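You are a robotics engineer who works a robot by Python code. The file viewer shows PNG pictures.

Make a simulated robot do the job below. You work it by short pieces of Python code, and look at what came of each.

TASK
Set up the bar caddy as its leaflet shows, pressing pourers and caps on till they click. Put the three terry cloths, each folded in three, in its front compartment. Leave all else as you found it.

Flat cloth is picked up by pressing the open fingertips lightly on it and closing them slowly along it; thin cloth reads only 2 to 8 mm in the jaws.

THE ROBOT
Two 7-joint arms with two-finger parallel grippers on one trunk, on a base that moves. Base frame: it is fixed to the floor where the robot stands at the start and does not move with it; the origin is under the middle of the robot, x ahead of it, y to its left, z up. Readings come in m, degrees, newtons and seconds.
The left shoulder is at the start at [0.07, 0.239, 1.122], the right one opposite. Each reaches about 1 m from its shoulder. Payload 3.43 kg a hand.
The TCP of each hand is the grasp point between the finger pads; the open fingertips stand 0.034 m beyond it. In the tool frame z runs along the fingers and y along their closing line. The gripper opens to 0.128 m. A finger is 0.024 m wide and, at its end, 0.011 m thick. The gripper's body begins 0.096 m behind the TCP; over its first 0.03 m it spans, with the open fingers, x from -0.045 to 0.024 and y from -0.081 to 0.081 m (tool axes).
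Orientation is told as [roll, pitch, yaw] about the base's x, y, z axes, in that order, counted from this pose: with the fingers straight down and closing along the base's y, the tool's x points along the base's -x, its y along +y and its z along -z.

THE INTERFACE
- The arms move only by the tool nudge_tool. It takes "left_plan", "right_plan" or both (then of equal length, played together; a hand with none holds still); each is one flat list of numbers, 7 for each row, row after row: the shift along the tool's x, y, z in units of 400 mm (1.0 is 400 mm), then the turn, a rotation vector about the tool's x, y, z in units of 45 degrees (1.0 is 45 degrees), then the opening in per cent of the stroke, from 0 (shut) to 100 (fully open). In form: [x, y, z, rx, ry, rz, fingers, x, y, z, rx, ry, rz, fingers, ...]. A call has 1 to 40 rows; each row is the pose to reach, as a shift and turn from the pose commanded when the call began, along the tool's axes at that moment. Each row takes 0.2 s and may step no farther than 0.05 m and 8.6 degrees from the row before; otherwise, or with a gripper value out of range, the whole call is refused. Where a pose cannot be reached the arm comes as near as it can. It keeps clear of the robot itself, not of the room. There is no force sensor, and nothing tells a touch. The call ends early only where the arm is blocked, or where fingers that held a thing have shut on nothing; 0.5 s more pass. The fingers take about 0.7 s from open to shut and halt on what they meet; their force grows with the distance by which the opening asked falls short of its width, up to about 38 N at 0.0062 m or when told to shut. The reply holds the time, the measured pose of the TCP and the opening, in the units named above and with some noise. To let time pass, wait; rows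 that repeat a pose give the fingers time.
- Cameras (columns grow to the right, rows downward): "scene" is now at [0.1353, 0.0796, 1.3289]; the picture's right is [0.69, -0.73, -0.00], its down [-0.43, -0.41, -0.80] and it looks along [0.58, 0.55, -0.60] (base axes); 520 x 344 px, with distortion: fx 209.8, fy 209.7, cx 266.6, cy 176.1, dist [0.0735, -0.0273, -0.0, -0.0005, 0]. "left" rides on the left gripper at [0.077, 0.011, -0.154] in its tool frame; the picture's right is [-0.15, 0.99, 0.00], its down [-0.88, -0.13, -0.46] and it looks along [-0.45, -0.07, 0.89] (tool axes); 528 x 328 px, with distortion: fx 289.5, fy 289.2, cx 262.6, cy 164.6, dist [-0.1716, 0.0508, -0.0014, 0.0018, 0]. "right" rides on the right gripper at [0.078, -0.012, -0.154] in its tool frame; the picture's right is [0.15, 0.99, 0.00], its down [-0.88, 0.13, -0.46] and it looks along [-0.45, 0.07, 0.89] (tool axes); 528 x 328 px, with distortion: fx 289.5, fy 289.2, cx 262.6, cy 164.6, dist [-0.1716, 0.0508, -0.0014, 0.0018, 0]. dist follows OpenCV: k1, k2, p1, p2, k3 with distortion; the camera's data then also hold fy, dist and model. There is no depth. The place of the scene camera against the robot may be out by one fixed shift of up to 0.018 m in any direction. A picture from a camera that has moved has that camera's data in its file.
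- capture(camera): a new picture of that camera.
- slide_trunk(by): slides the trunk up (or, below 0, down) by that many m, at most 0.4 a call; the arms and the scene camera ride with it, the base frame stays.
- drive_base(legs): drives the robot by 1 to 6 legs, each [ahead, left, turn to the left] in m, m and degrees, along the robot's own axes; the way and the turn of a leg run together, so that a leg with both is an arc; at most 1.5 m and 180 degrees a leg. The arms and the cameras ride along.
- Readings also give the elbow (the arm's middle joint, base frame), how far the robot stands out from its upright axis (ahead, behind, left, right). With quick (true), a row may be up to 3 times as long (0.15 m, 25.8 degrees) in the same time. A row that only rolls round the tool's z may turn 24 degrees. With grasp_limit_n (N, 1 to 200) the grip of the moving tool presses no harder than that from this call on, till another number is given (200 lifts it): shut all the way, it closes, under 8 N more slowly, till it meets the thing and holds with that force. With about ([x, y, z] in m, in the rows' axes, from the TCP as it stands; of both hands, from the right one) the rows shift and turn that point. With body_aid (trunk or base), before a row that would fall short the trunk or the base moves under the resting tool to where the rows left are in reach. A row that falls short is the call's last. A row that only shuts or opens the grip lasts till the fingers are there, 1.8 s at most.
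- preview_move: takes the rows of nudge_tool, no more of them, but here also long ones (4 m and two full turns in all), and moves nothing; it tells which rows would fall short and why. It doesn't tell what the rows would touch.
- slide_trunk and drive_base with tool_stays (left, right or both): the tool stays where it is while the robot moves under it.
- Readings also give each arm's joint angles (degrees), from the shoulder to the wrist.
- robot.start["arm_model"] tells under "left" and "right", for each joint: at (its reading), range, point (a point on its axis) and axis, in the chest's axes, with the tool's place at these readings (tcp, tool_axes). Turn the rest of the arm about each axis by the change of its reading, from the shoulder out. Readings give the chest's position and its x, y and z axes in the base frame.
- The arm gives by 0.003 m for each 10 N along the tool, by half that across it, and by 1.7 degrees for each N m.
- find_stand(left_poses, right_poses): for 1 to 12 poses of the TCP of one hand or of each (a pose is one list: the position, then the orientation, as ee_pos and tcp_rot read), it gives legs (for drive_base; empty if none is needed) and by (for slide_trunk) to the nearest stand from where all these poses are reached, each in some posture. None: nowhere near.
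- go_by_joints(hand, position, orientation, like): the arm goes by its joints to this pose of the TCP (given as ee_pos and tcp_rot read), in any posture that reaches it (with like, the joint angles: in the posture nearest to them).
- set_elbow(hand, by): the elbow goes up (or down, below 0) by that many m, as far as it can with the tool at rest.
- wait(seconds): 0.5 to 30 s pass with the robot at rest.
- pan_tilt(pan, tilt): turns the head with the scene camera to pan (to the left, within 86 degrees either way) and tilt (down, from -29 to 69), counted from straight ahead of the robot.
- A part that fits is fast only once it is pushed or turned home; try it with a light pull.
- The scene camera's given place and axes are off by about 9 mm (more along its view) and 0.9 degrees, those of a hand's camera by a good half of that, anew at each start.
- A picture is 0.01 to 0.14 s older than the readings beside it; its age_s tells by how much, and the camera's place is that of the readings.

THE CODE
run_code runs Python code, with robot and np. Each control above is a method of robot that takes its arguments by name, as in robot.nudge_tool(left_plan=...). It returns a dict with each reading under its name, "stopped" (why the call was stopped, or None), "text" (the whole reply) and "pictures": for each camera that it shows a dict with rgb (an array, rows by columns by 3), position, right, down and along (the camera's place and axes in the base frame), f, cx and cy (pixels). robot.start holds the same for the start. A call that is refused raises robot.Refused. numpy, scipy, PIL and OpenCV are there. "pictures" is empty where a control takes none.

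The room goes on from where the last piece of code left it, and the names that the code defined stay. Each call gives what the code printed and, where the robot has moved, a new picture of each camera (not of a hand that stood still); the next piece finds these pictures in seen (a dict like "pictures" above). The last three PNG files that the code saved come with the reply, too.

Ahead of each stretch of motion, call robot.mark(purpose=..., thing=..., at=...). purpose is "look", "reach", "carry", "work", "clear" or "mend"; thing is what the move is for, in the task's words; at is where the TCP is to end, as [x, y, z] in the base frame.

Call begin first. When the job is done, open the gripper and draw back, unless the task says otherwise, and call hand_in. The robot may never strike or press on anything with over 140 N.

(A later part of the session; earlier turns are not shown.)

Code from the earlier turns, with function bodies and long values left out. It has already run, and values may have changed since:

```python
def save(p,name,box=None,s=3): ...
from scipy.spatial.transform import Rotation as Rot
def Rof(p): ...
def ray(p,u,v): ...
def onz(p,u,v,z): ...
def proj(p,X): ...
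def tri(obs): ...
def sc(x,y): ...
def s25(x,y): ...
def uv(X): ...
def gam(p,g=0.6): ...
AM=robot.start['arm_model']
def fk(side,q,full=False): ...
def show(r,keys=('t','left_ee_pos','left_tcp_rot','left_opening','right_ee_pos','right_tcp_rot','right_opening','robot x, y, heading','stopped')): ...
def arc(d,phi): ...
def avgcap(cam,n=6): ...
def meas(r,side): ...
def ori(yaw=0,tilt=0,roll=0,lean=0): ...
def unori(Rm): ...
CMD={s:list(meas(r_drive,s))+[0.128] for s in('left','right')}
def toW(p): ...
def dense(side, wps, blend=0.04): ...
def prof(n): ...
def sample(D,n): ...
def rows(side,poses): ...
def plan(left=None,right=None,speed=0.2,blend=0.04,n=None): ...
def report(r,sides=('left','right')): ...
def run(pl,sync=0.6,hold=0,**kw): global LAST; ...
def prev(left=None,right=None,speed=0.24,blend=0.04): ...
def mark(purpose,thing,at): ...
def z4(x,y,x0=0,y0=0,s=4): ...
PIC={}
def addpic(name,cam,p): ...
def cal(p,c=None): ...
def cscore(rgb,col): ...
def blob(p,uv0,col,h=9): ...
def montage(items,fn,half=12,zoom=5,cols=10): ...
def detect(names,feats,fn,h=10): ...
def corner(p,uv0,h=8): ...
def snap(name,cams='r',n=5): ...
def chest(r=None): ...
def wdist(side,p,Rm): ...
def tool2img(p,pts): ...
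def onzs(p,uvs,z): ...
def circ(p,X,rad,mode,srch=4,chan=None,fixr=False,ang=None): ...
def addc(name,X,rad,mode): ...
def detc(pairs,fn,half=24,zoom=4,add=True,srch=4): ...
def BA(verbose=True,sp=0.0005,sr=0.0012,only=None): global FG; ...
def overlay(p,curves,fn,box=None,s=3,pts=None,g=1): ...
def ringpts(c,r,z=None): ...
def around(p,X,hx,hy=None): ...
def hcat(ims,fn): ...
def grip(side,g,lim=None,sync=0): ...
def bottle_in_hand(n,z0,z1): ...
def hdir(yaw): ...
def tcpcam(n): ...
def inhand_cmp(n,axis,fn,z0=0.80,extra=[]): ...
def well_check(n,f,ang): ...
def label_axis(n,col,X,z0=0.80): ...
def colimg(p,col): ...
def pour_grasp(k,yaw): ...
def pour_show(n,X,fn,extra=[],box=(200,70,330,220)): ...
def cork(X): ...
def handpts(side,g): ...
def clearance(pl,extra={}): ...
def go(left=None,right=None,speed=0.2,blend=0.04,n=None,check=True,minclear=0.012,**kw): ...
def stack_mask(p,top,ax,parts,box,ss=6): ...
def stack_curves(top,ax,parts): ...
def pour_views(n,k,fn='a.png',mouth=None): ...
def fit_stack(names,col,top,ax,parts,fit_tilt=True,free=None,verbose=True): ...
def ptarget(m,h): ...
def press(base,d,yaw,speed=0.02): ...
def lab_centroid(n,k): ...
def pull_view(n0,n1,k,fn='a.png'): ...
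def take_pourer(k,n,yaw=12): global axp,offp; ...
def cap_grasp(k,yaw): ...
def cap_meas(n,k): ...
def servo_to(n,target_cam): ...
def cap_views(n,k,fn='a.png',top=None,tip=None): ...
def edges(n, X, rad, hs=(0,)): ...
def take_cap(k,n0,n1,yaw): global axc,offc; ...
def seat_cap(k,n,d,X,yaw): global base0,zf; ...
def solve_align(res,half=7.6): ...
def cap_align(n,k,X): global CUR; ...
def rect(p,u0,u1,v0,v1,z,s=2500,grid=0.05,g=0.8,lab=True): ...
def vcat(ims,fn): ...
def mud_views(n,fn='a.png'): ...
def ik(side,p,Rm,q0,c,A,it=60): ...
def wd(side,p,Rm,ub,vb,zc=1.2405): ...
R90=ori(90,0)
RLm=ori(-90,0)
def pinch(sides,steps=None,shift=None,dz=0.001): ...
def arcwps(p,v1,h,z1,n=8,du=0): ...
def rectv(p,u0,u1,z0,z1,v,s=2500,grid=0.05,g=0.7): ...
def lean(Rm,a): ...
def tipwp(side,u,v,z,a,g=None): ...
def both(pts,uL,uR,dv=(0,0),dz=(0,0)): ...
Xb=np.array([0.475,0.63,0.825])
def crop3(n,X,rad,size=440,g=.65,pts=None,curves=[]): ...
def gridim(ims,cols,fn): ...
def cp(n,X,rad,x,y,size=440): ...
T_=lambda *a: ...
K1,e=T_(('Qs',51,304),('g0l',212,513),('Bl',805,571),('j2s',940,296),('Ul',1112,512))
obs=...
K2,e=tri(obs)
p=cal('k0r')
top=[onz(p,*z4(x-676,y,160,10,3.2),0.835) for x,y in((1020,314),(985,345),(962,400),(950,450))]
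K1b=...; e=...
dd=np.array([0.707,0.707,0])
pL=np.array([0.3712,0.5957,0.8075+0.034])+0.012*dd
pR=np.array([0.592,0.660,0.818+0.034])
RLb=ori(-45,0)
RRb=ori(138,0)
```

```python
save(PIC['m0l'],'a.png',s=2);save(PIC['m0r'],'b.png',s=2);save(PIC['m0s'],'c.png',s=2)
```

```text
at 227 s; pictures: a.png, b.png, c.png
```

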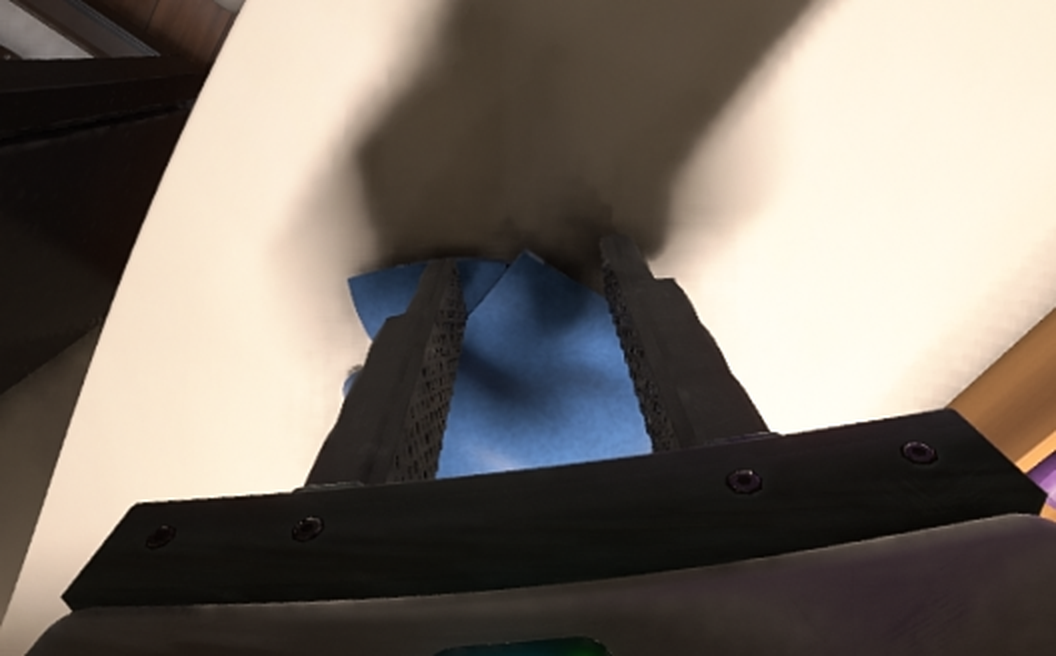

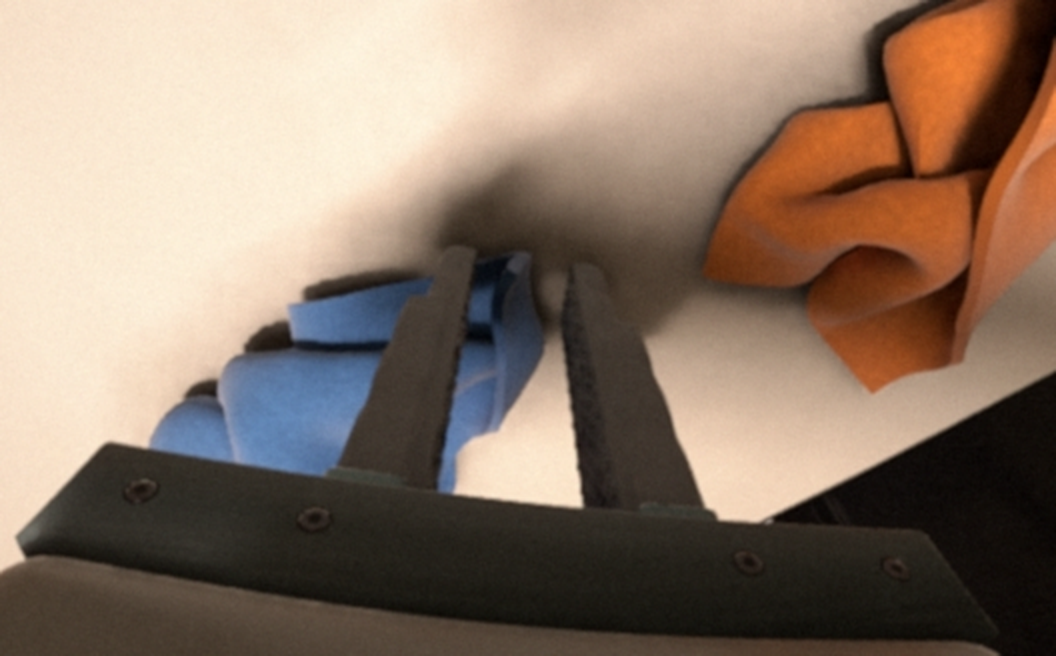

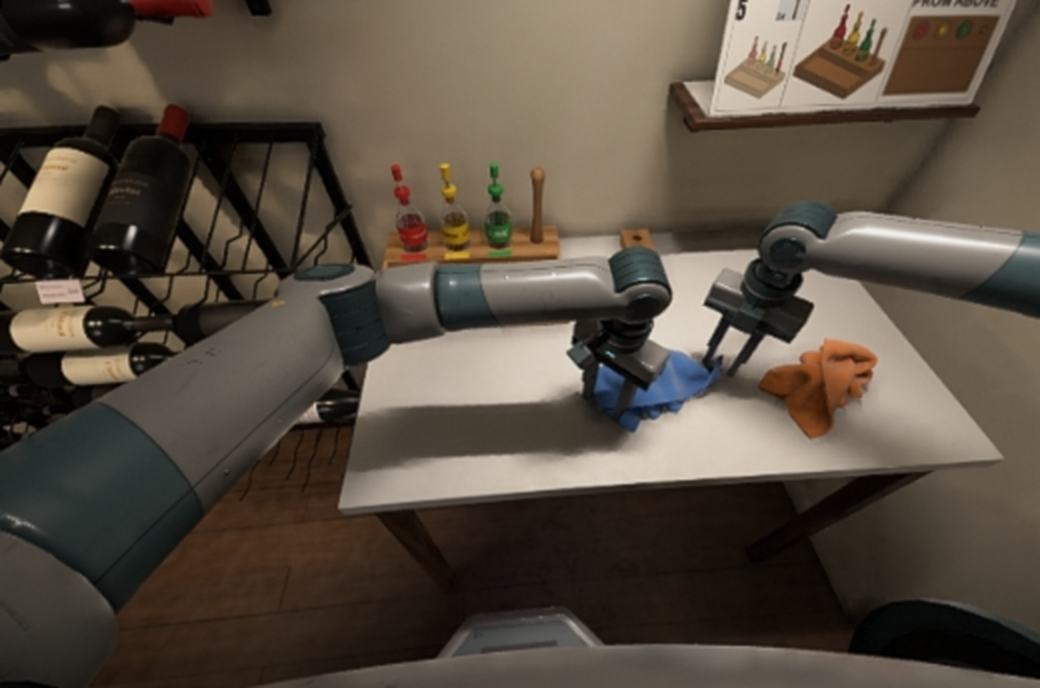

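```python
mark('reach','blue terry cloth',CMD['left'][0])
pinch(['left','right'],steps=6,dz=0)
snap('m1','rl',3)
save(PIC['m1l'],'a.png',s=2);save(PIC['m1r'],'b.png',s=2)
```

```text
t 234.1 rows 7
left at [0.3796 0.6039 0.8421] {'yaw': np.float64(-44.9), 'tilt': np.float64(0.1), 'lean': np.float64(0.2)} open 0.0078 | cmd err [-0.0595 -0.3018  0.6   ] elbow [0.04 0.58 1.08] q [67.0, -4.7, -87.8, 88.1, 66.5, -93.1, 46.8]
right at [0.5917 0.6603 0.8525] {'yaw': np.float64(138.1), 'tilt': np.float64(-0.1), 'lean': np.float64(0.0)} open 0.0029 | cmd err [-0.283   0.3449  0.5   ] elbow [0.81 0.41 1.17] q [74.1, 61.3, -92.3, 107.8, 77.2, -77.0, -89.8]
at 234 s; pictures: scene, right, left, a.png, b.png
```

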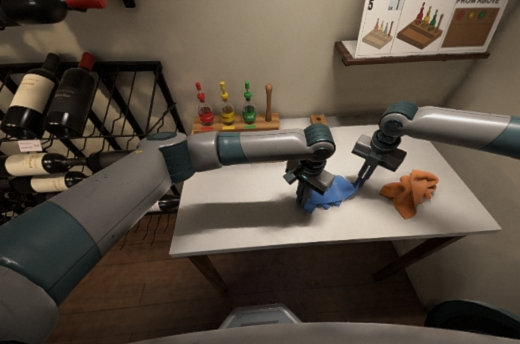

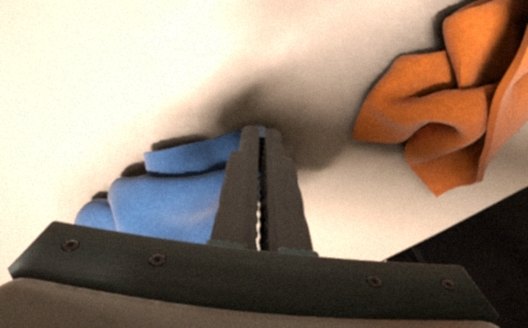

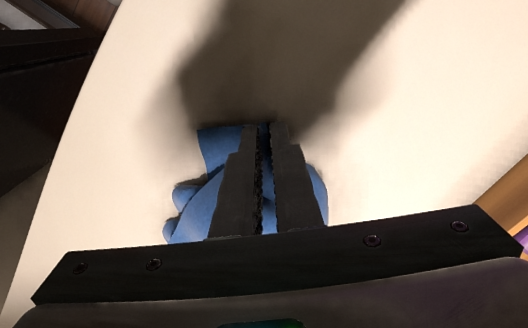

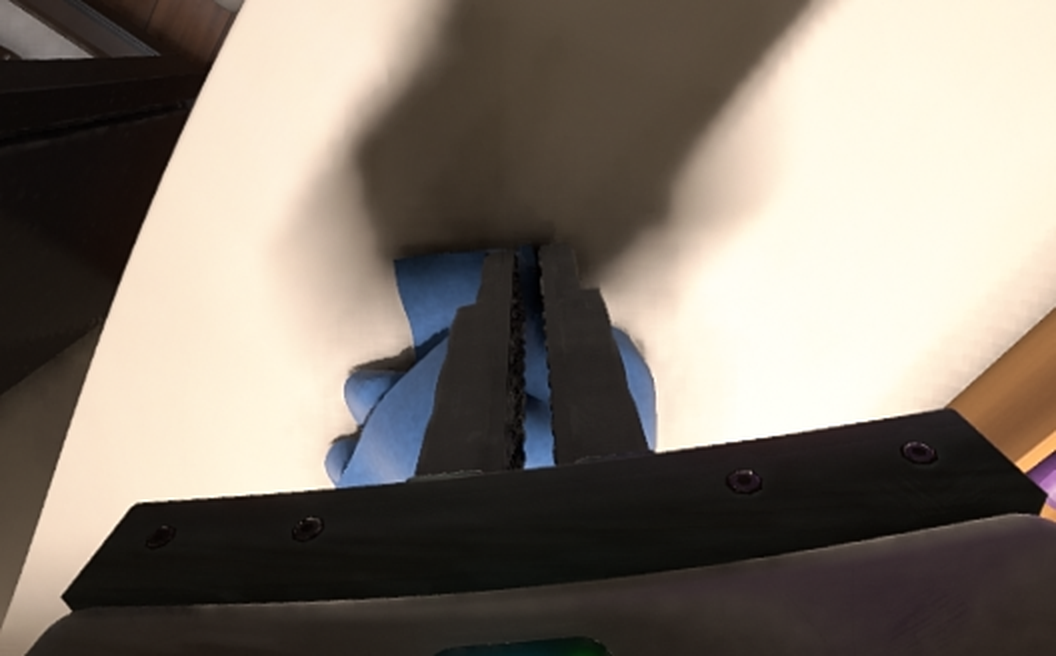

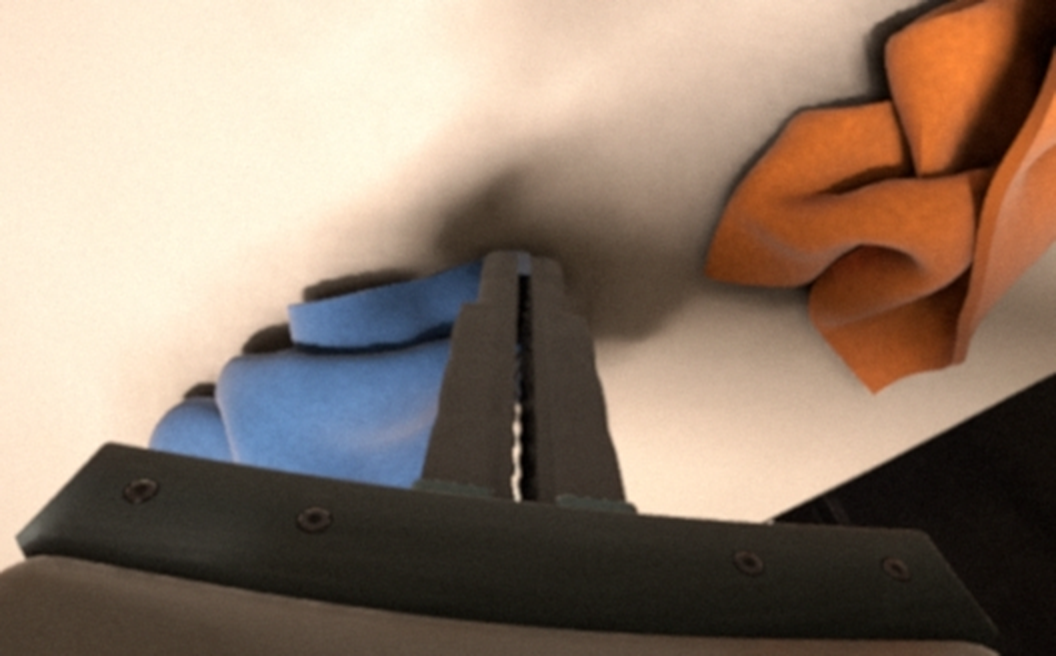

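```python
a=overlay(cal('m1l'),[],None,(170,90,350,240),5,g=.5);b=overlay(cal('m0l'),[],None,(160,90,340,240),5,g=.5)
hcat([a,b],'a.png')
overlay(cal('m1r'),[],'b.png',(170,90,350,240),5,g=.5)
rect('Bs',0.3,0.9,0.46,0.78,0.81,s=2000).save('c.png')
```

```text
at 234 s; pictures: a.png, b.png, c.png
```

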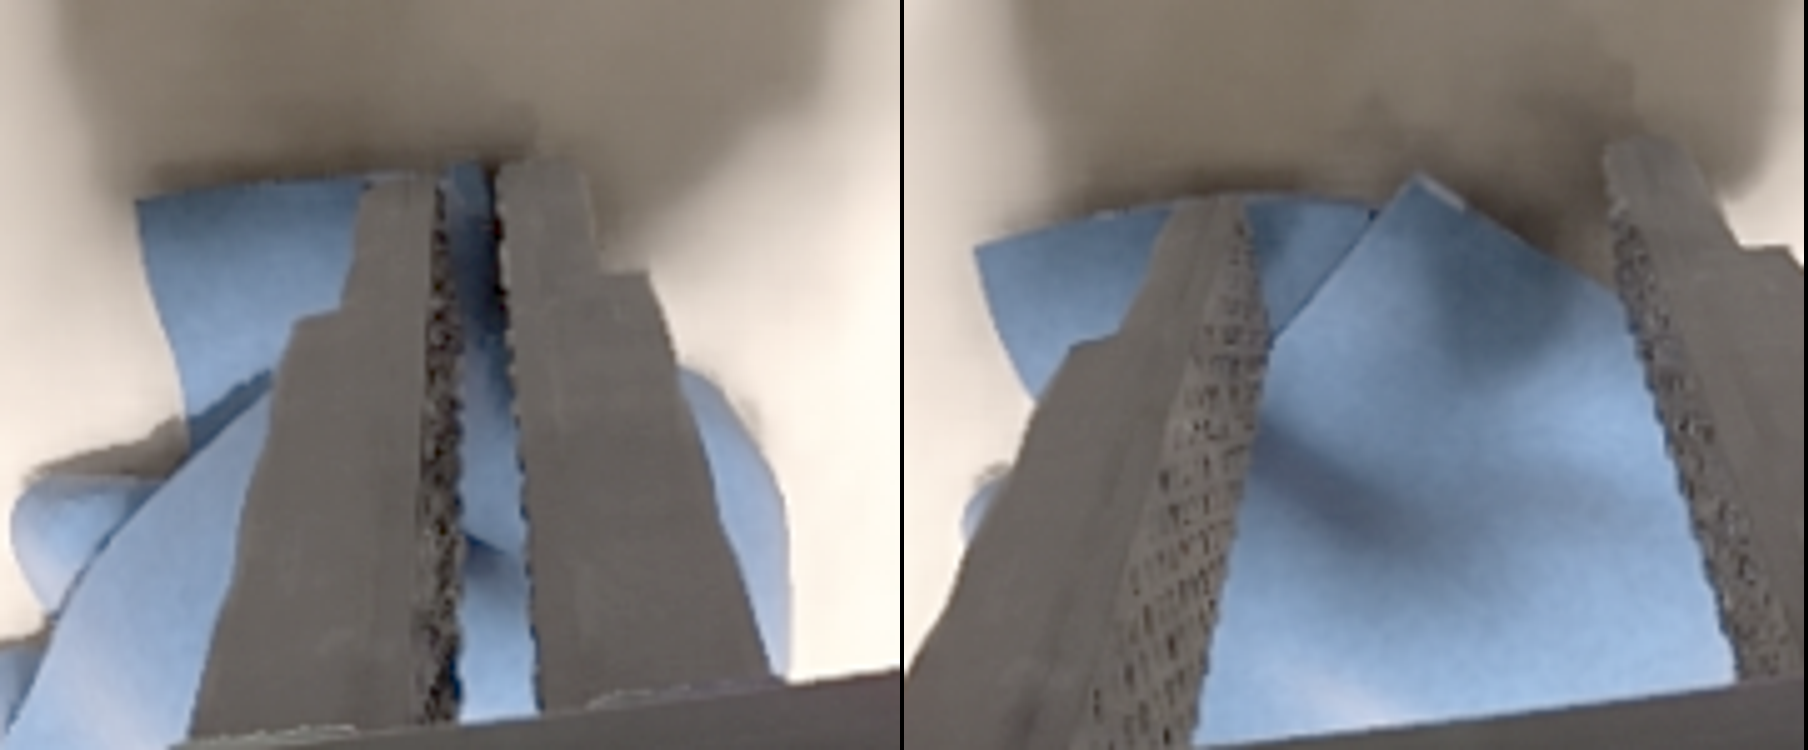

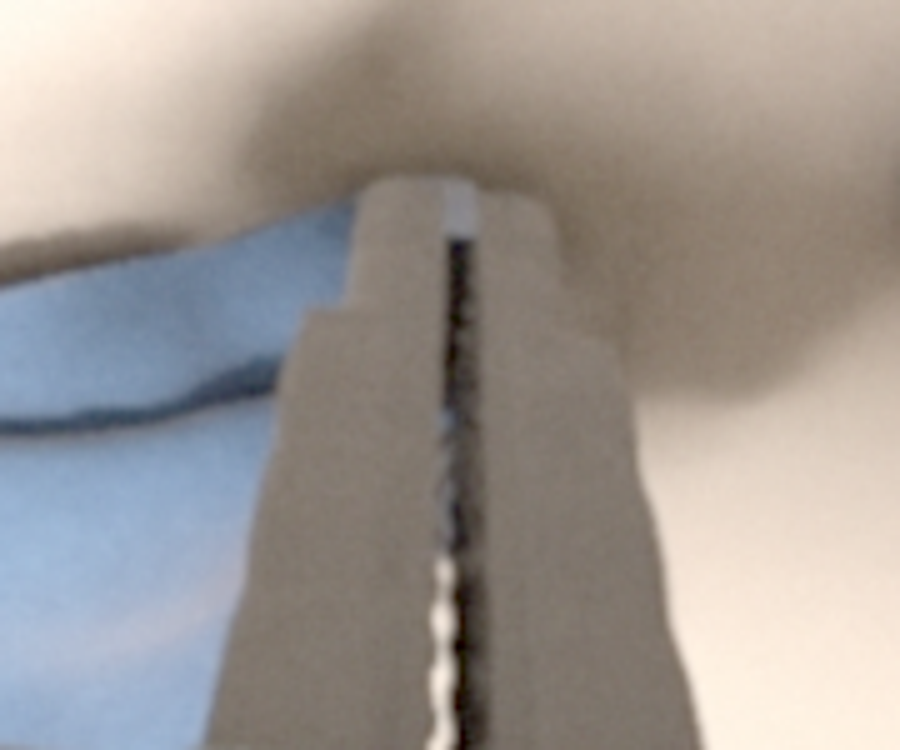

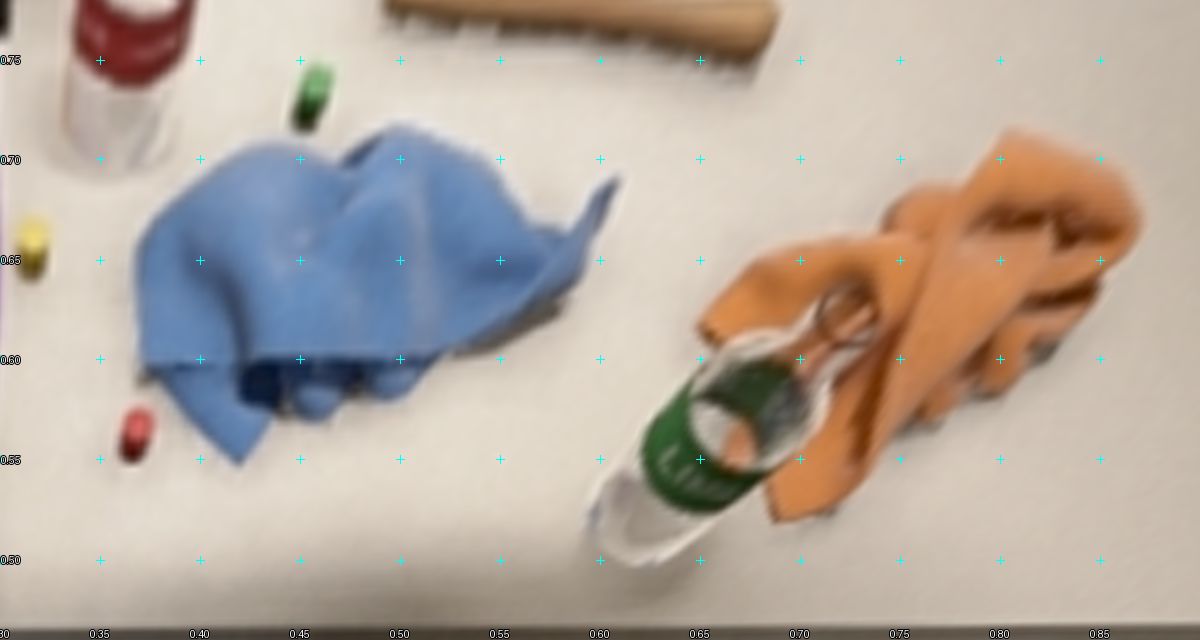

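```python
mark('carry','blue terry cloth',(0.37,0.61,0.92))
go(left=[((0.376,0.606,0.90),None,None)],right=[((0.590,0.655,0.905),ori(125),None)],speed=0.12)
snap('m2','rls',3)
hcat([overlay(cal('m2l'),[],None,(130,40,400,260),3.3,g=.5),overlay(cal('m2r'),[],None,(130,40,400,260),3.3,g=.6)],'a.png')
overlay(cal('m2s'),[],'b.png',(260,120,450,240),6,g=.7)
```

```text
t 235.8 rows 6
left at [0.3762 0.6056 0.8998] {'yaw': np.float64(-44.9), 'tilt': np.float64(-0.0), 'lean': np.float64(0.1)} open 0.0078 | cmd err [ 0.2202 -0.3655 -0.2   ] elbow [0.04 0.59 1.1 ] q [70.8, -4.5, -83.8, 91.4, 70.6, -97.8, 48.4]
right at [0.5901 0.6555 0.9059] {'yaw': np.float64(125.2), 'tilt': np.float64(-0.1), 'lean': np.float64(0.2)} open 0.0029 | cmd err [0.1183 0.4926 0.9   ] elbow [0.82 0.41 1.19] q [77.7, 62.8, -89.0, 111.3, 80.8, -83.0, -76.1]
at 236 s; pictures: scene, right, left, a.png, b.png
```

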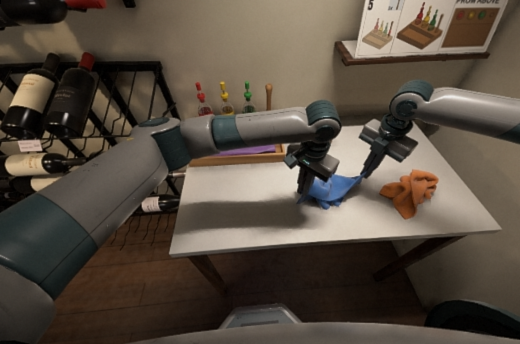

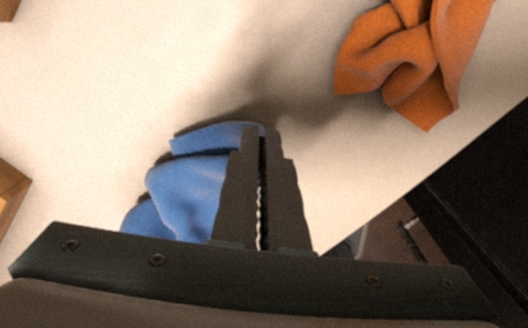

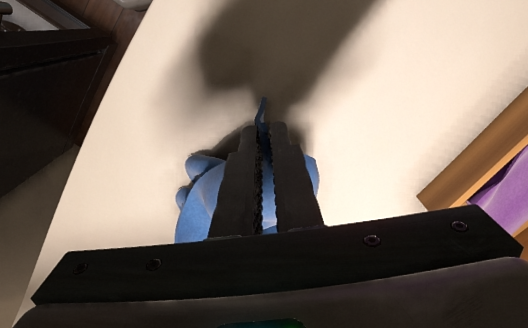

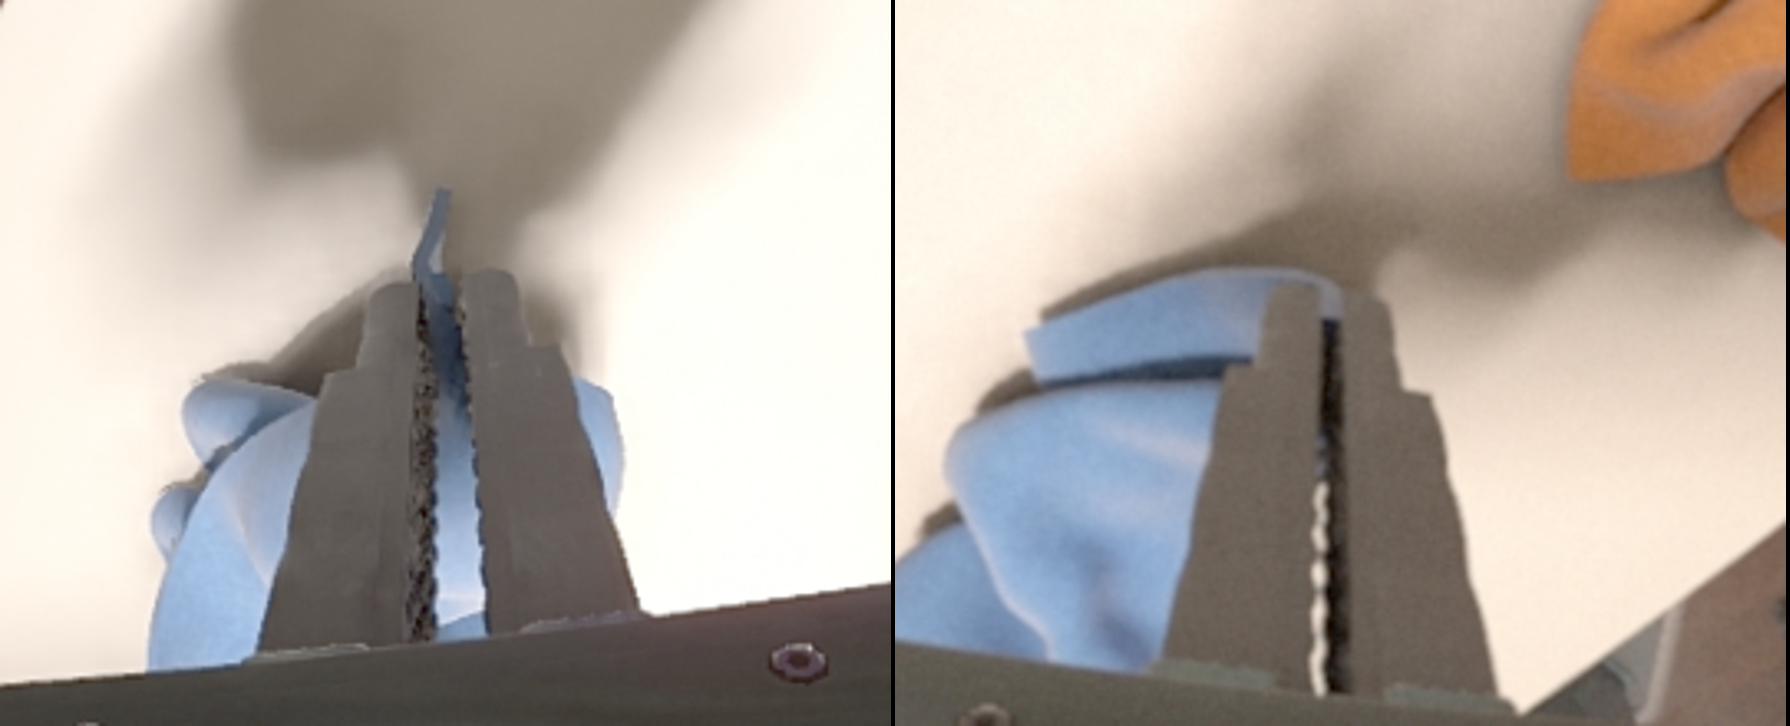

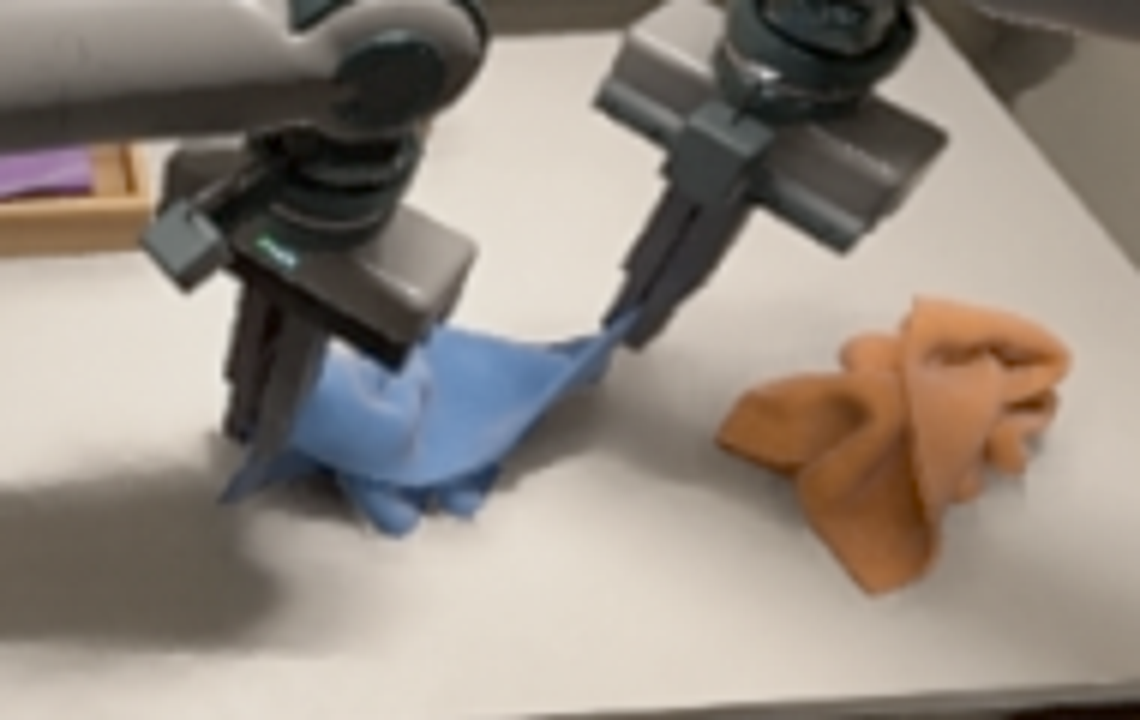

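```python
print(AM['right']['range'],AM['left']['range'],chest()[0])
def ry(Rm,a): return Rot.from_euler('y',-a,degrees=True).as_matrix()@Rm   # fingers swing towards +u
def rz(Rm,a): return Rot.from_euler('z',a,degrees=True).as_matrix()@Rm
print(ry(RLm,60))
for a in (20,35,50):
  for v in (0.62,0.68):
    Rm=lean(R90,a);p=np.array([0.50,v,1.21])-0.034*Rm[:,2]
    pl=plan(right=[(p,Rm,None)],speed=0.24)
    t=robot.preview_move(right_plan=rows('right',pl['right']))['text'];print(a,v,t[:250])
for a in (45,60,75):
  for yw in (0,20,40):
    Rm=rz(ry(RLm,a),yw);p=np.array([0.42,0.62,0.92])
    pl=plan(left=[(p,Rm,None)],speed=0.24)
    t=robot.preview_move(left_plan=rows('left',pl['left']))['text'];print(a,yw,wdist('left',p,Rm),t[:250])
```

```text
[[-66.0, 170.0], [-23.0, 147.0], [-147.0, 147.0], [2.0, 144.0], [-164.0, 164.0], [-115.0, 115.0], [-172.0, 172.0]] [[-66.0, 170.0], [-23.0, 147.0], [-147.0, 147.0], [2.0, 144.0], [-164.0, 164.0], [-115.0, 115.0], [-172.0, 172.0]] [0.2152 0.123  1.2392]
[[-0.5   -0.     0.866]
 [-0.     1.     0.   ]
 [-0.866 -0.    -0.5  ]]
20 0.62 every row is in reach
20 0.68 every row is in reach
35 0.62 every row is in reach
35 0.68 every row is in reach
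50 0.62 right hand would fall short: row 8, 9, 10, 11 (row 8: joint 4 at its end (1 is at the shoulder); short by 0.032 m and 6.0 degrees; the last pose is in reach with the trunk moved by -0.1 m; with body_aid the robot looks for a place from which the rows
50 0.68 every row is in reach
45 0 0.5336882962369931 every row is in reach
45 20 0.49453189180989215 every row is in reach
45 40 0.47639738411978294 every row is in reach
60 0 0.5319660943710031 every row is in reach
60 20 0.4834024985772132 every row is in reach
60 40 0.4605578089092277 every row is in reach
75 0 0.5464640345719209 every row is in reach
75 20 0.4935836690407846 every row is in reach
75 40 0.46858594290923916 every row is in reach
at 236 s; pictures: scene
```

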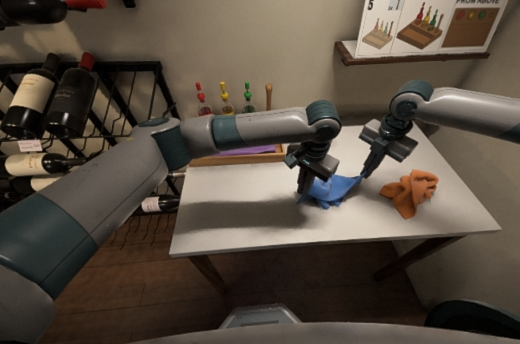

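```python
RH=lean(R90,25);pH=np.array([0.50,0.64,1.21])-0.034*RH[:,2]
RA=rz(ry(RLm,60),10)
mark('mend','blue terry cloth',pH)
pl1=plan(left=[(CMD['left'][0]+[-0.003,0,0.004],None,0.04)],right=[((0.575,0.652,0.945),ori(115),None)],n=4)
run(pl1,sync=0)
go(left=[((0.34,0.60,0.93),rz(ry(RLm,20),25),0.04),((0.31,0.60,0.95),RA,0.04)],right=[((0.51,0.64,1.06),lean(ori(95),10),None),(pH,RH,None)],speed=0.18)
snap('m3','ls',3)
save(PIC['m3l'],'a.png',s=2);overlay(cal('m3s'),[],'b.png',(260,20,480,240),4,g=.7)
```

```text
t 237.2 rows 4
left at [0.3738 0.6061 0.9039] {'yaw': np.float64(-45.0), 'tilt': np.float64(-0.2), 'lean': np.float64(0.0)} open 0.0399 | cmd err [0.654  0.2725 0.02  ] elbow [0.04 0.59 1.1 ] q [71.1, -4.2, -83.4, 91.7, 71.1, -98.2, 48.4]
right at [0.5749 0.6523 0.945 ] {'yaw': np.float64(115.1), 'tilt': np.float64(0.0), 'lean': np.float64(0.1)} open 0.0027 | cmd err [-0.0791  0.2646  0.    ] elbow [0.82 0.41 1.21] q [82.1, 62.4, -88.6, 113.9, 84.2, -86.4, -63.3]
t 240.8 rows 15
left at [0.3096 0.6005 0.9505] {'yaw': np.float64(-79.94), 'tilt': np.float64(59.9), 'lean': np.float64(0.15)} open 0.0399 | cmd err [-0.4085  0.5012  0.5   ] elbow [-0.22  0.5   1.03] q [54.8, 31.3, -76.8, 122.7, 54.2, -40.5, 7.8]
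right at [0.5004 0.6255 1.2408] {'yaw': np.float64(89.9), 'tilt': np.float64(0.0), 'lean': np.float64(-25.0)} open 0.0025 | cmd err [ 0.4194 -0.1235 -0.0145] elbow [0.8  0.43 1.33] q [107.8, 57.9, -70.7, 128.6, 95.1, -102.7, -19.2]
at 241 s; pictures: scene, right, left, a.png, b.png
```

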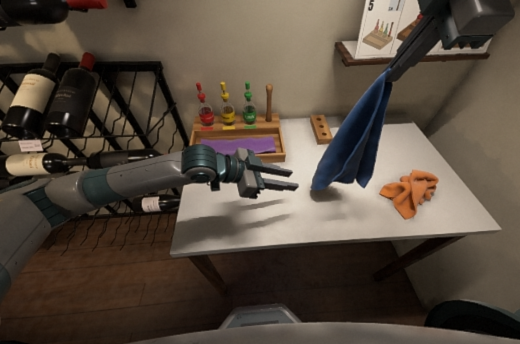

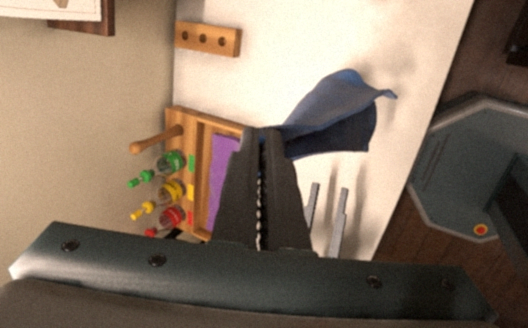

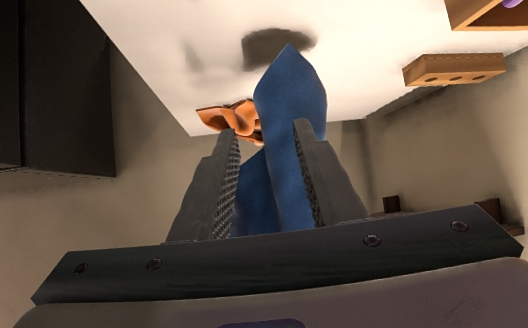

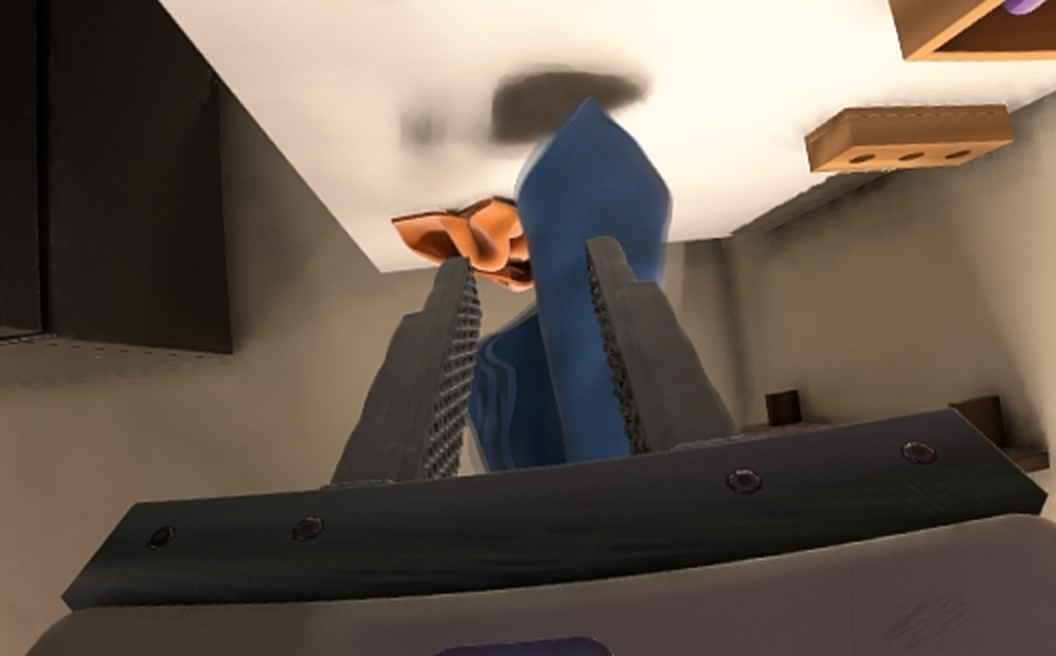

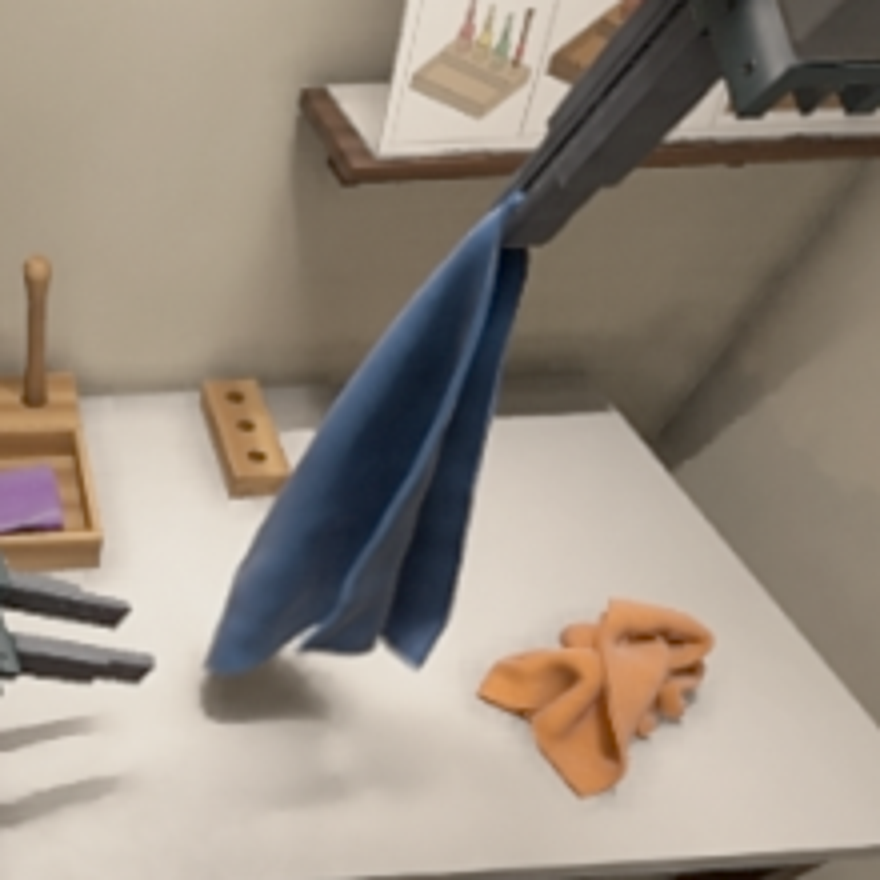

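```python
LAST=robot.wait(seconds=2)
snap('m4','rls',3)
hcat([overlay(cal('m4s'),[],None,(290,60,420,210),6,g=.6),overlay(cal('m4l'),[],None,(200,30,350,250),4,g=.5)],'a.png');overlay(cal('m4r'),[],'b.png',(240,40,430,200),6,g=.55)
```

```text
at 247 s; pictures: scene, a.png, b.png
```

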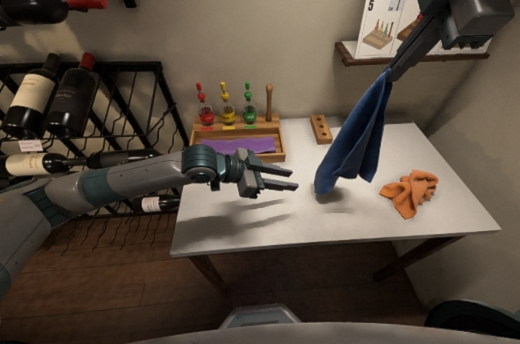

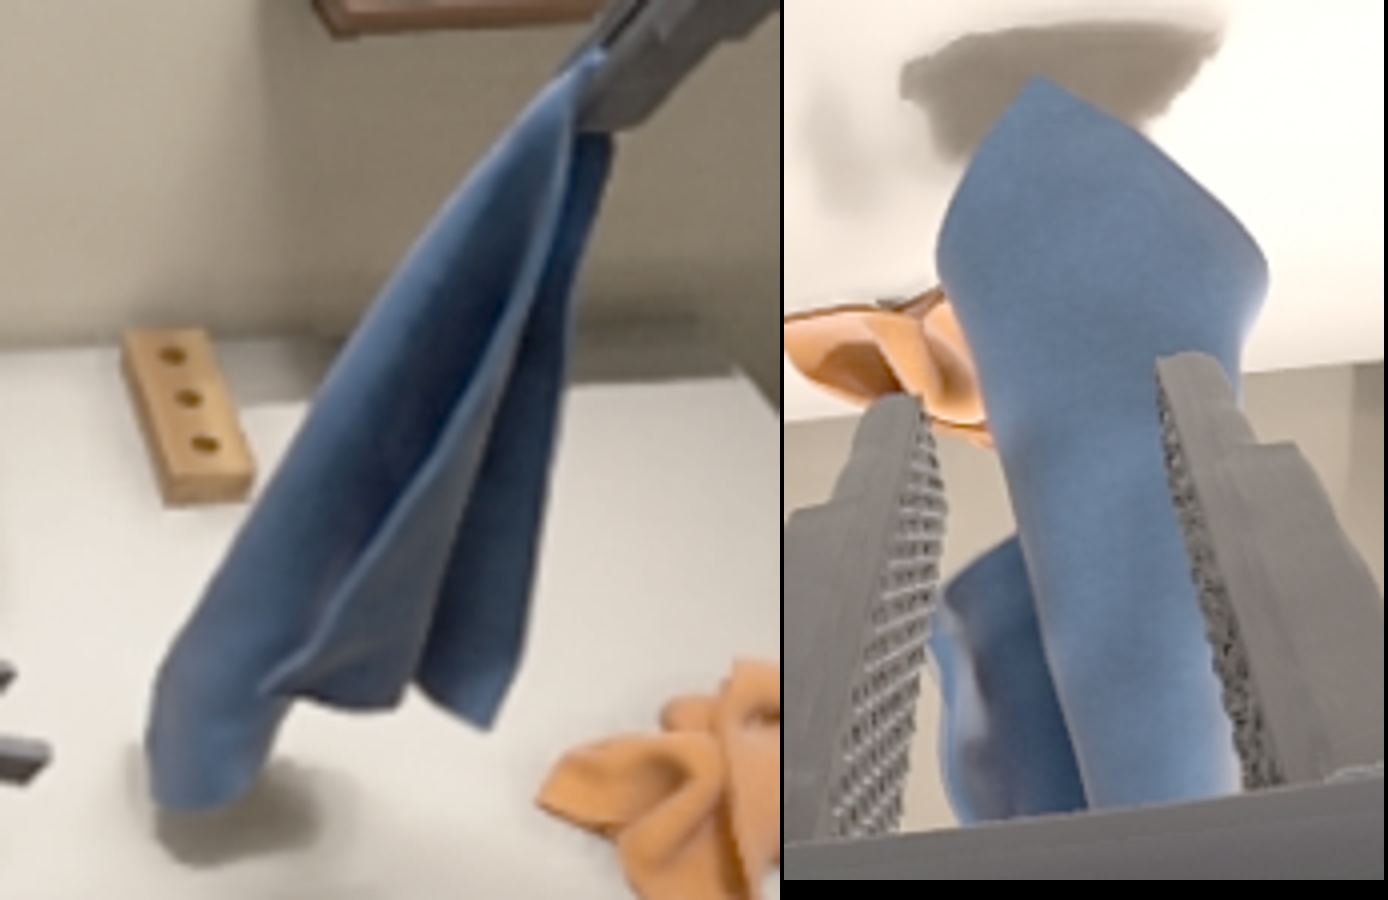

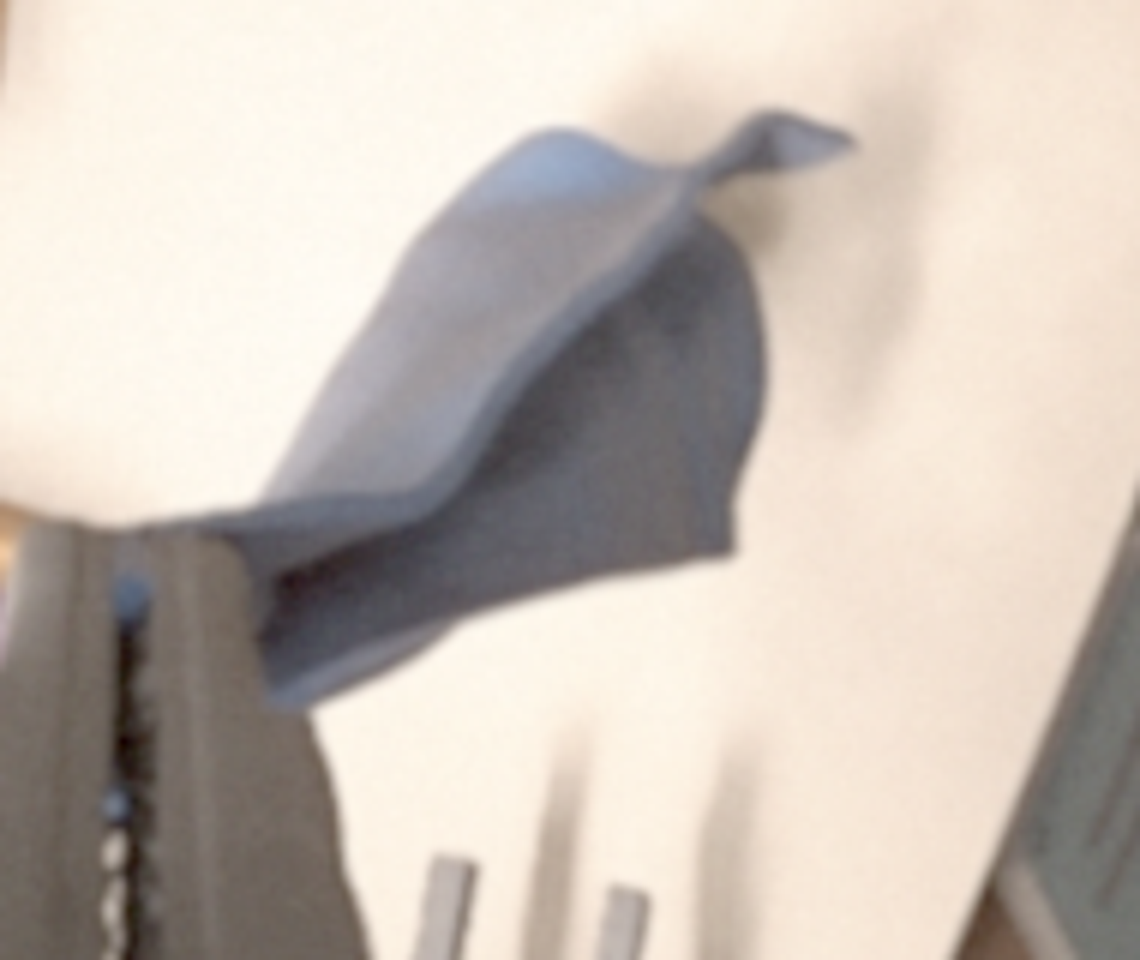

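```python
S=cal('m4s');Rr=cal('m4r');Ll=cal('m4l')
def ob(p,x,y,x0,y0,s): return (p,x0+(x+.5)/s-.5,y0+(y+.5)/s-.5)
so=lambda x,y:ob(S,x,y,290,60,6);ro=lambda x,y:ob(Rr,x,y,240,40,6);lo=lambda x,y:ob(Ll,x-784,y,200,30,4)
K1,e=tri([so(262,692),ro(735,552)]);print('K1',K1,e)
K3,e=tri([so(488,730),ro(857,142)]);print('K3',K3,e)
print('K4',tri([so(160,808),lo(1038,73)]))
tip=CMD['right'][0]+0.034*CMD['right'][1][:,2];print(tip,np.linalg.norm(K1-tip),np.linalg.norm(K3-tip))
print(tri([so(398,706),ro(762,340)]),tri([so(405,695),ro(740,250)]),tri([so(335,704),ro(738,480)]))
overlay(Ll,[],'a.png',(130,30,400,250),4,g=.5,pts=[K1,K3])
```

```text
K1 [0.4507 0.5855 0.9633] [0.0086, 0.0086]
K3 [0.5553 0.5802 0.94  ] [0.0002, 0.0002]
K4 (array([0.4348, 0.6279, 0.8162]), [0.0024, 0.0024])
[0.5003 0.6399 1.21  ] 0.2574070135879701 0.2819831230286682
(array([0.5081, 0.5869, 0.9561]), [0.0014, 0.0014]) (array([0.5235, 0.6007, 0.9423]), [0.0014, 0.0014]) (array([0.4755, 0.5831, 0.9651]), [0.0007, 0.0007])
at 247 s; pictures: a.png
```

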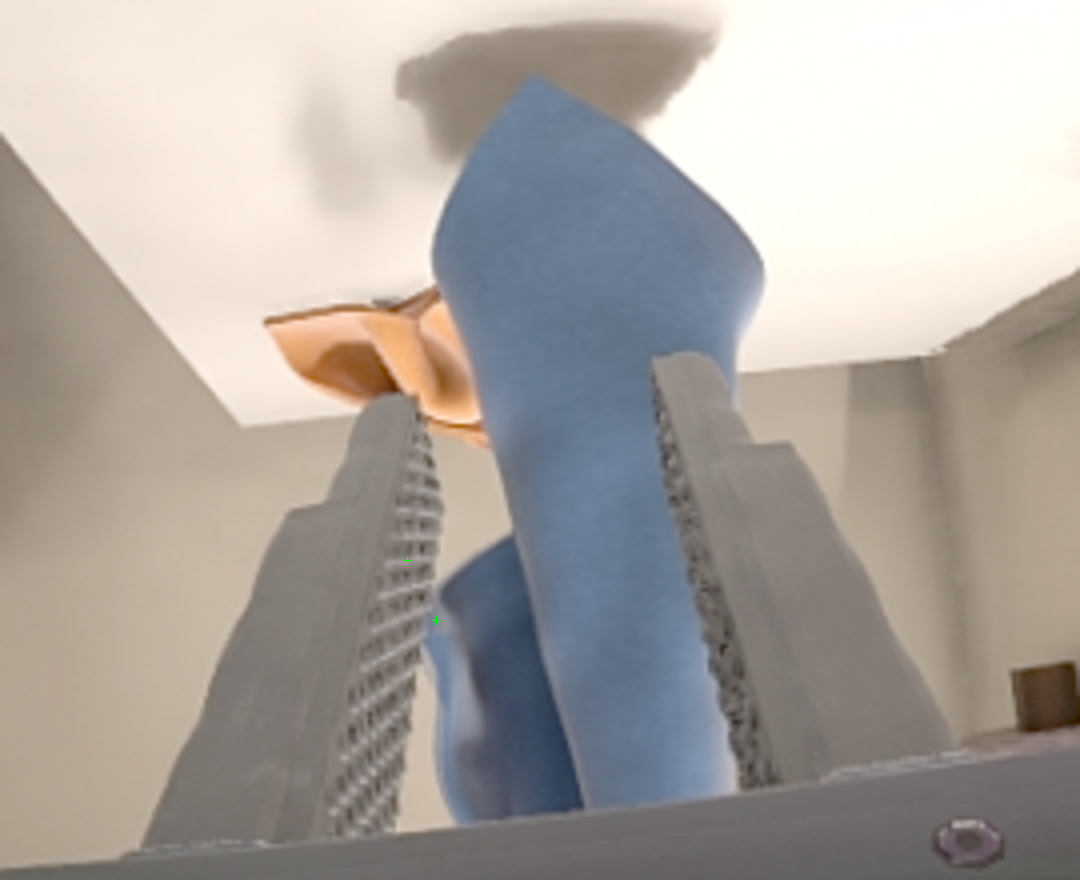

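```python
snap('m5','rls',3)
hcat([overlay(cal('m5s'),[],None,(290,60,420,210),6,g=.6),overlay(cal('m5l'),[],None,(200,30,350,250),4,g=.5)],'a.png');overlay(cal('m5r'),[],'b.png',(240,40,430,200),6,g=.55)
snap('m6','rls',3)
hcat([overlay(cal('m6s'),[],None,(290,60,420,210),6,g=.6),overlay(cal('m6l'),[],None,(200,30,350,250),4,g=.5)],'c.png')
```

```text
at 250 s; pictures: a.png, b.png, c.png
```

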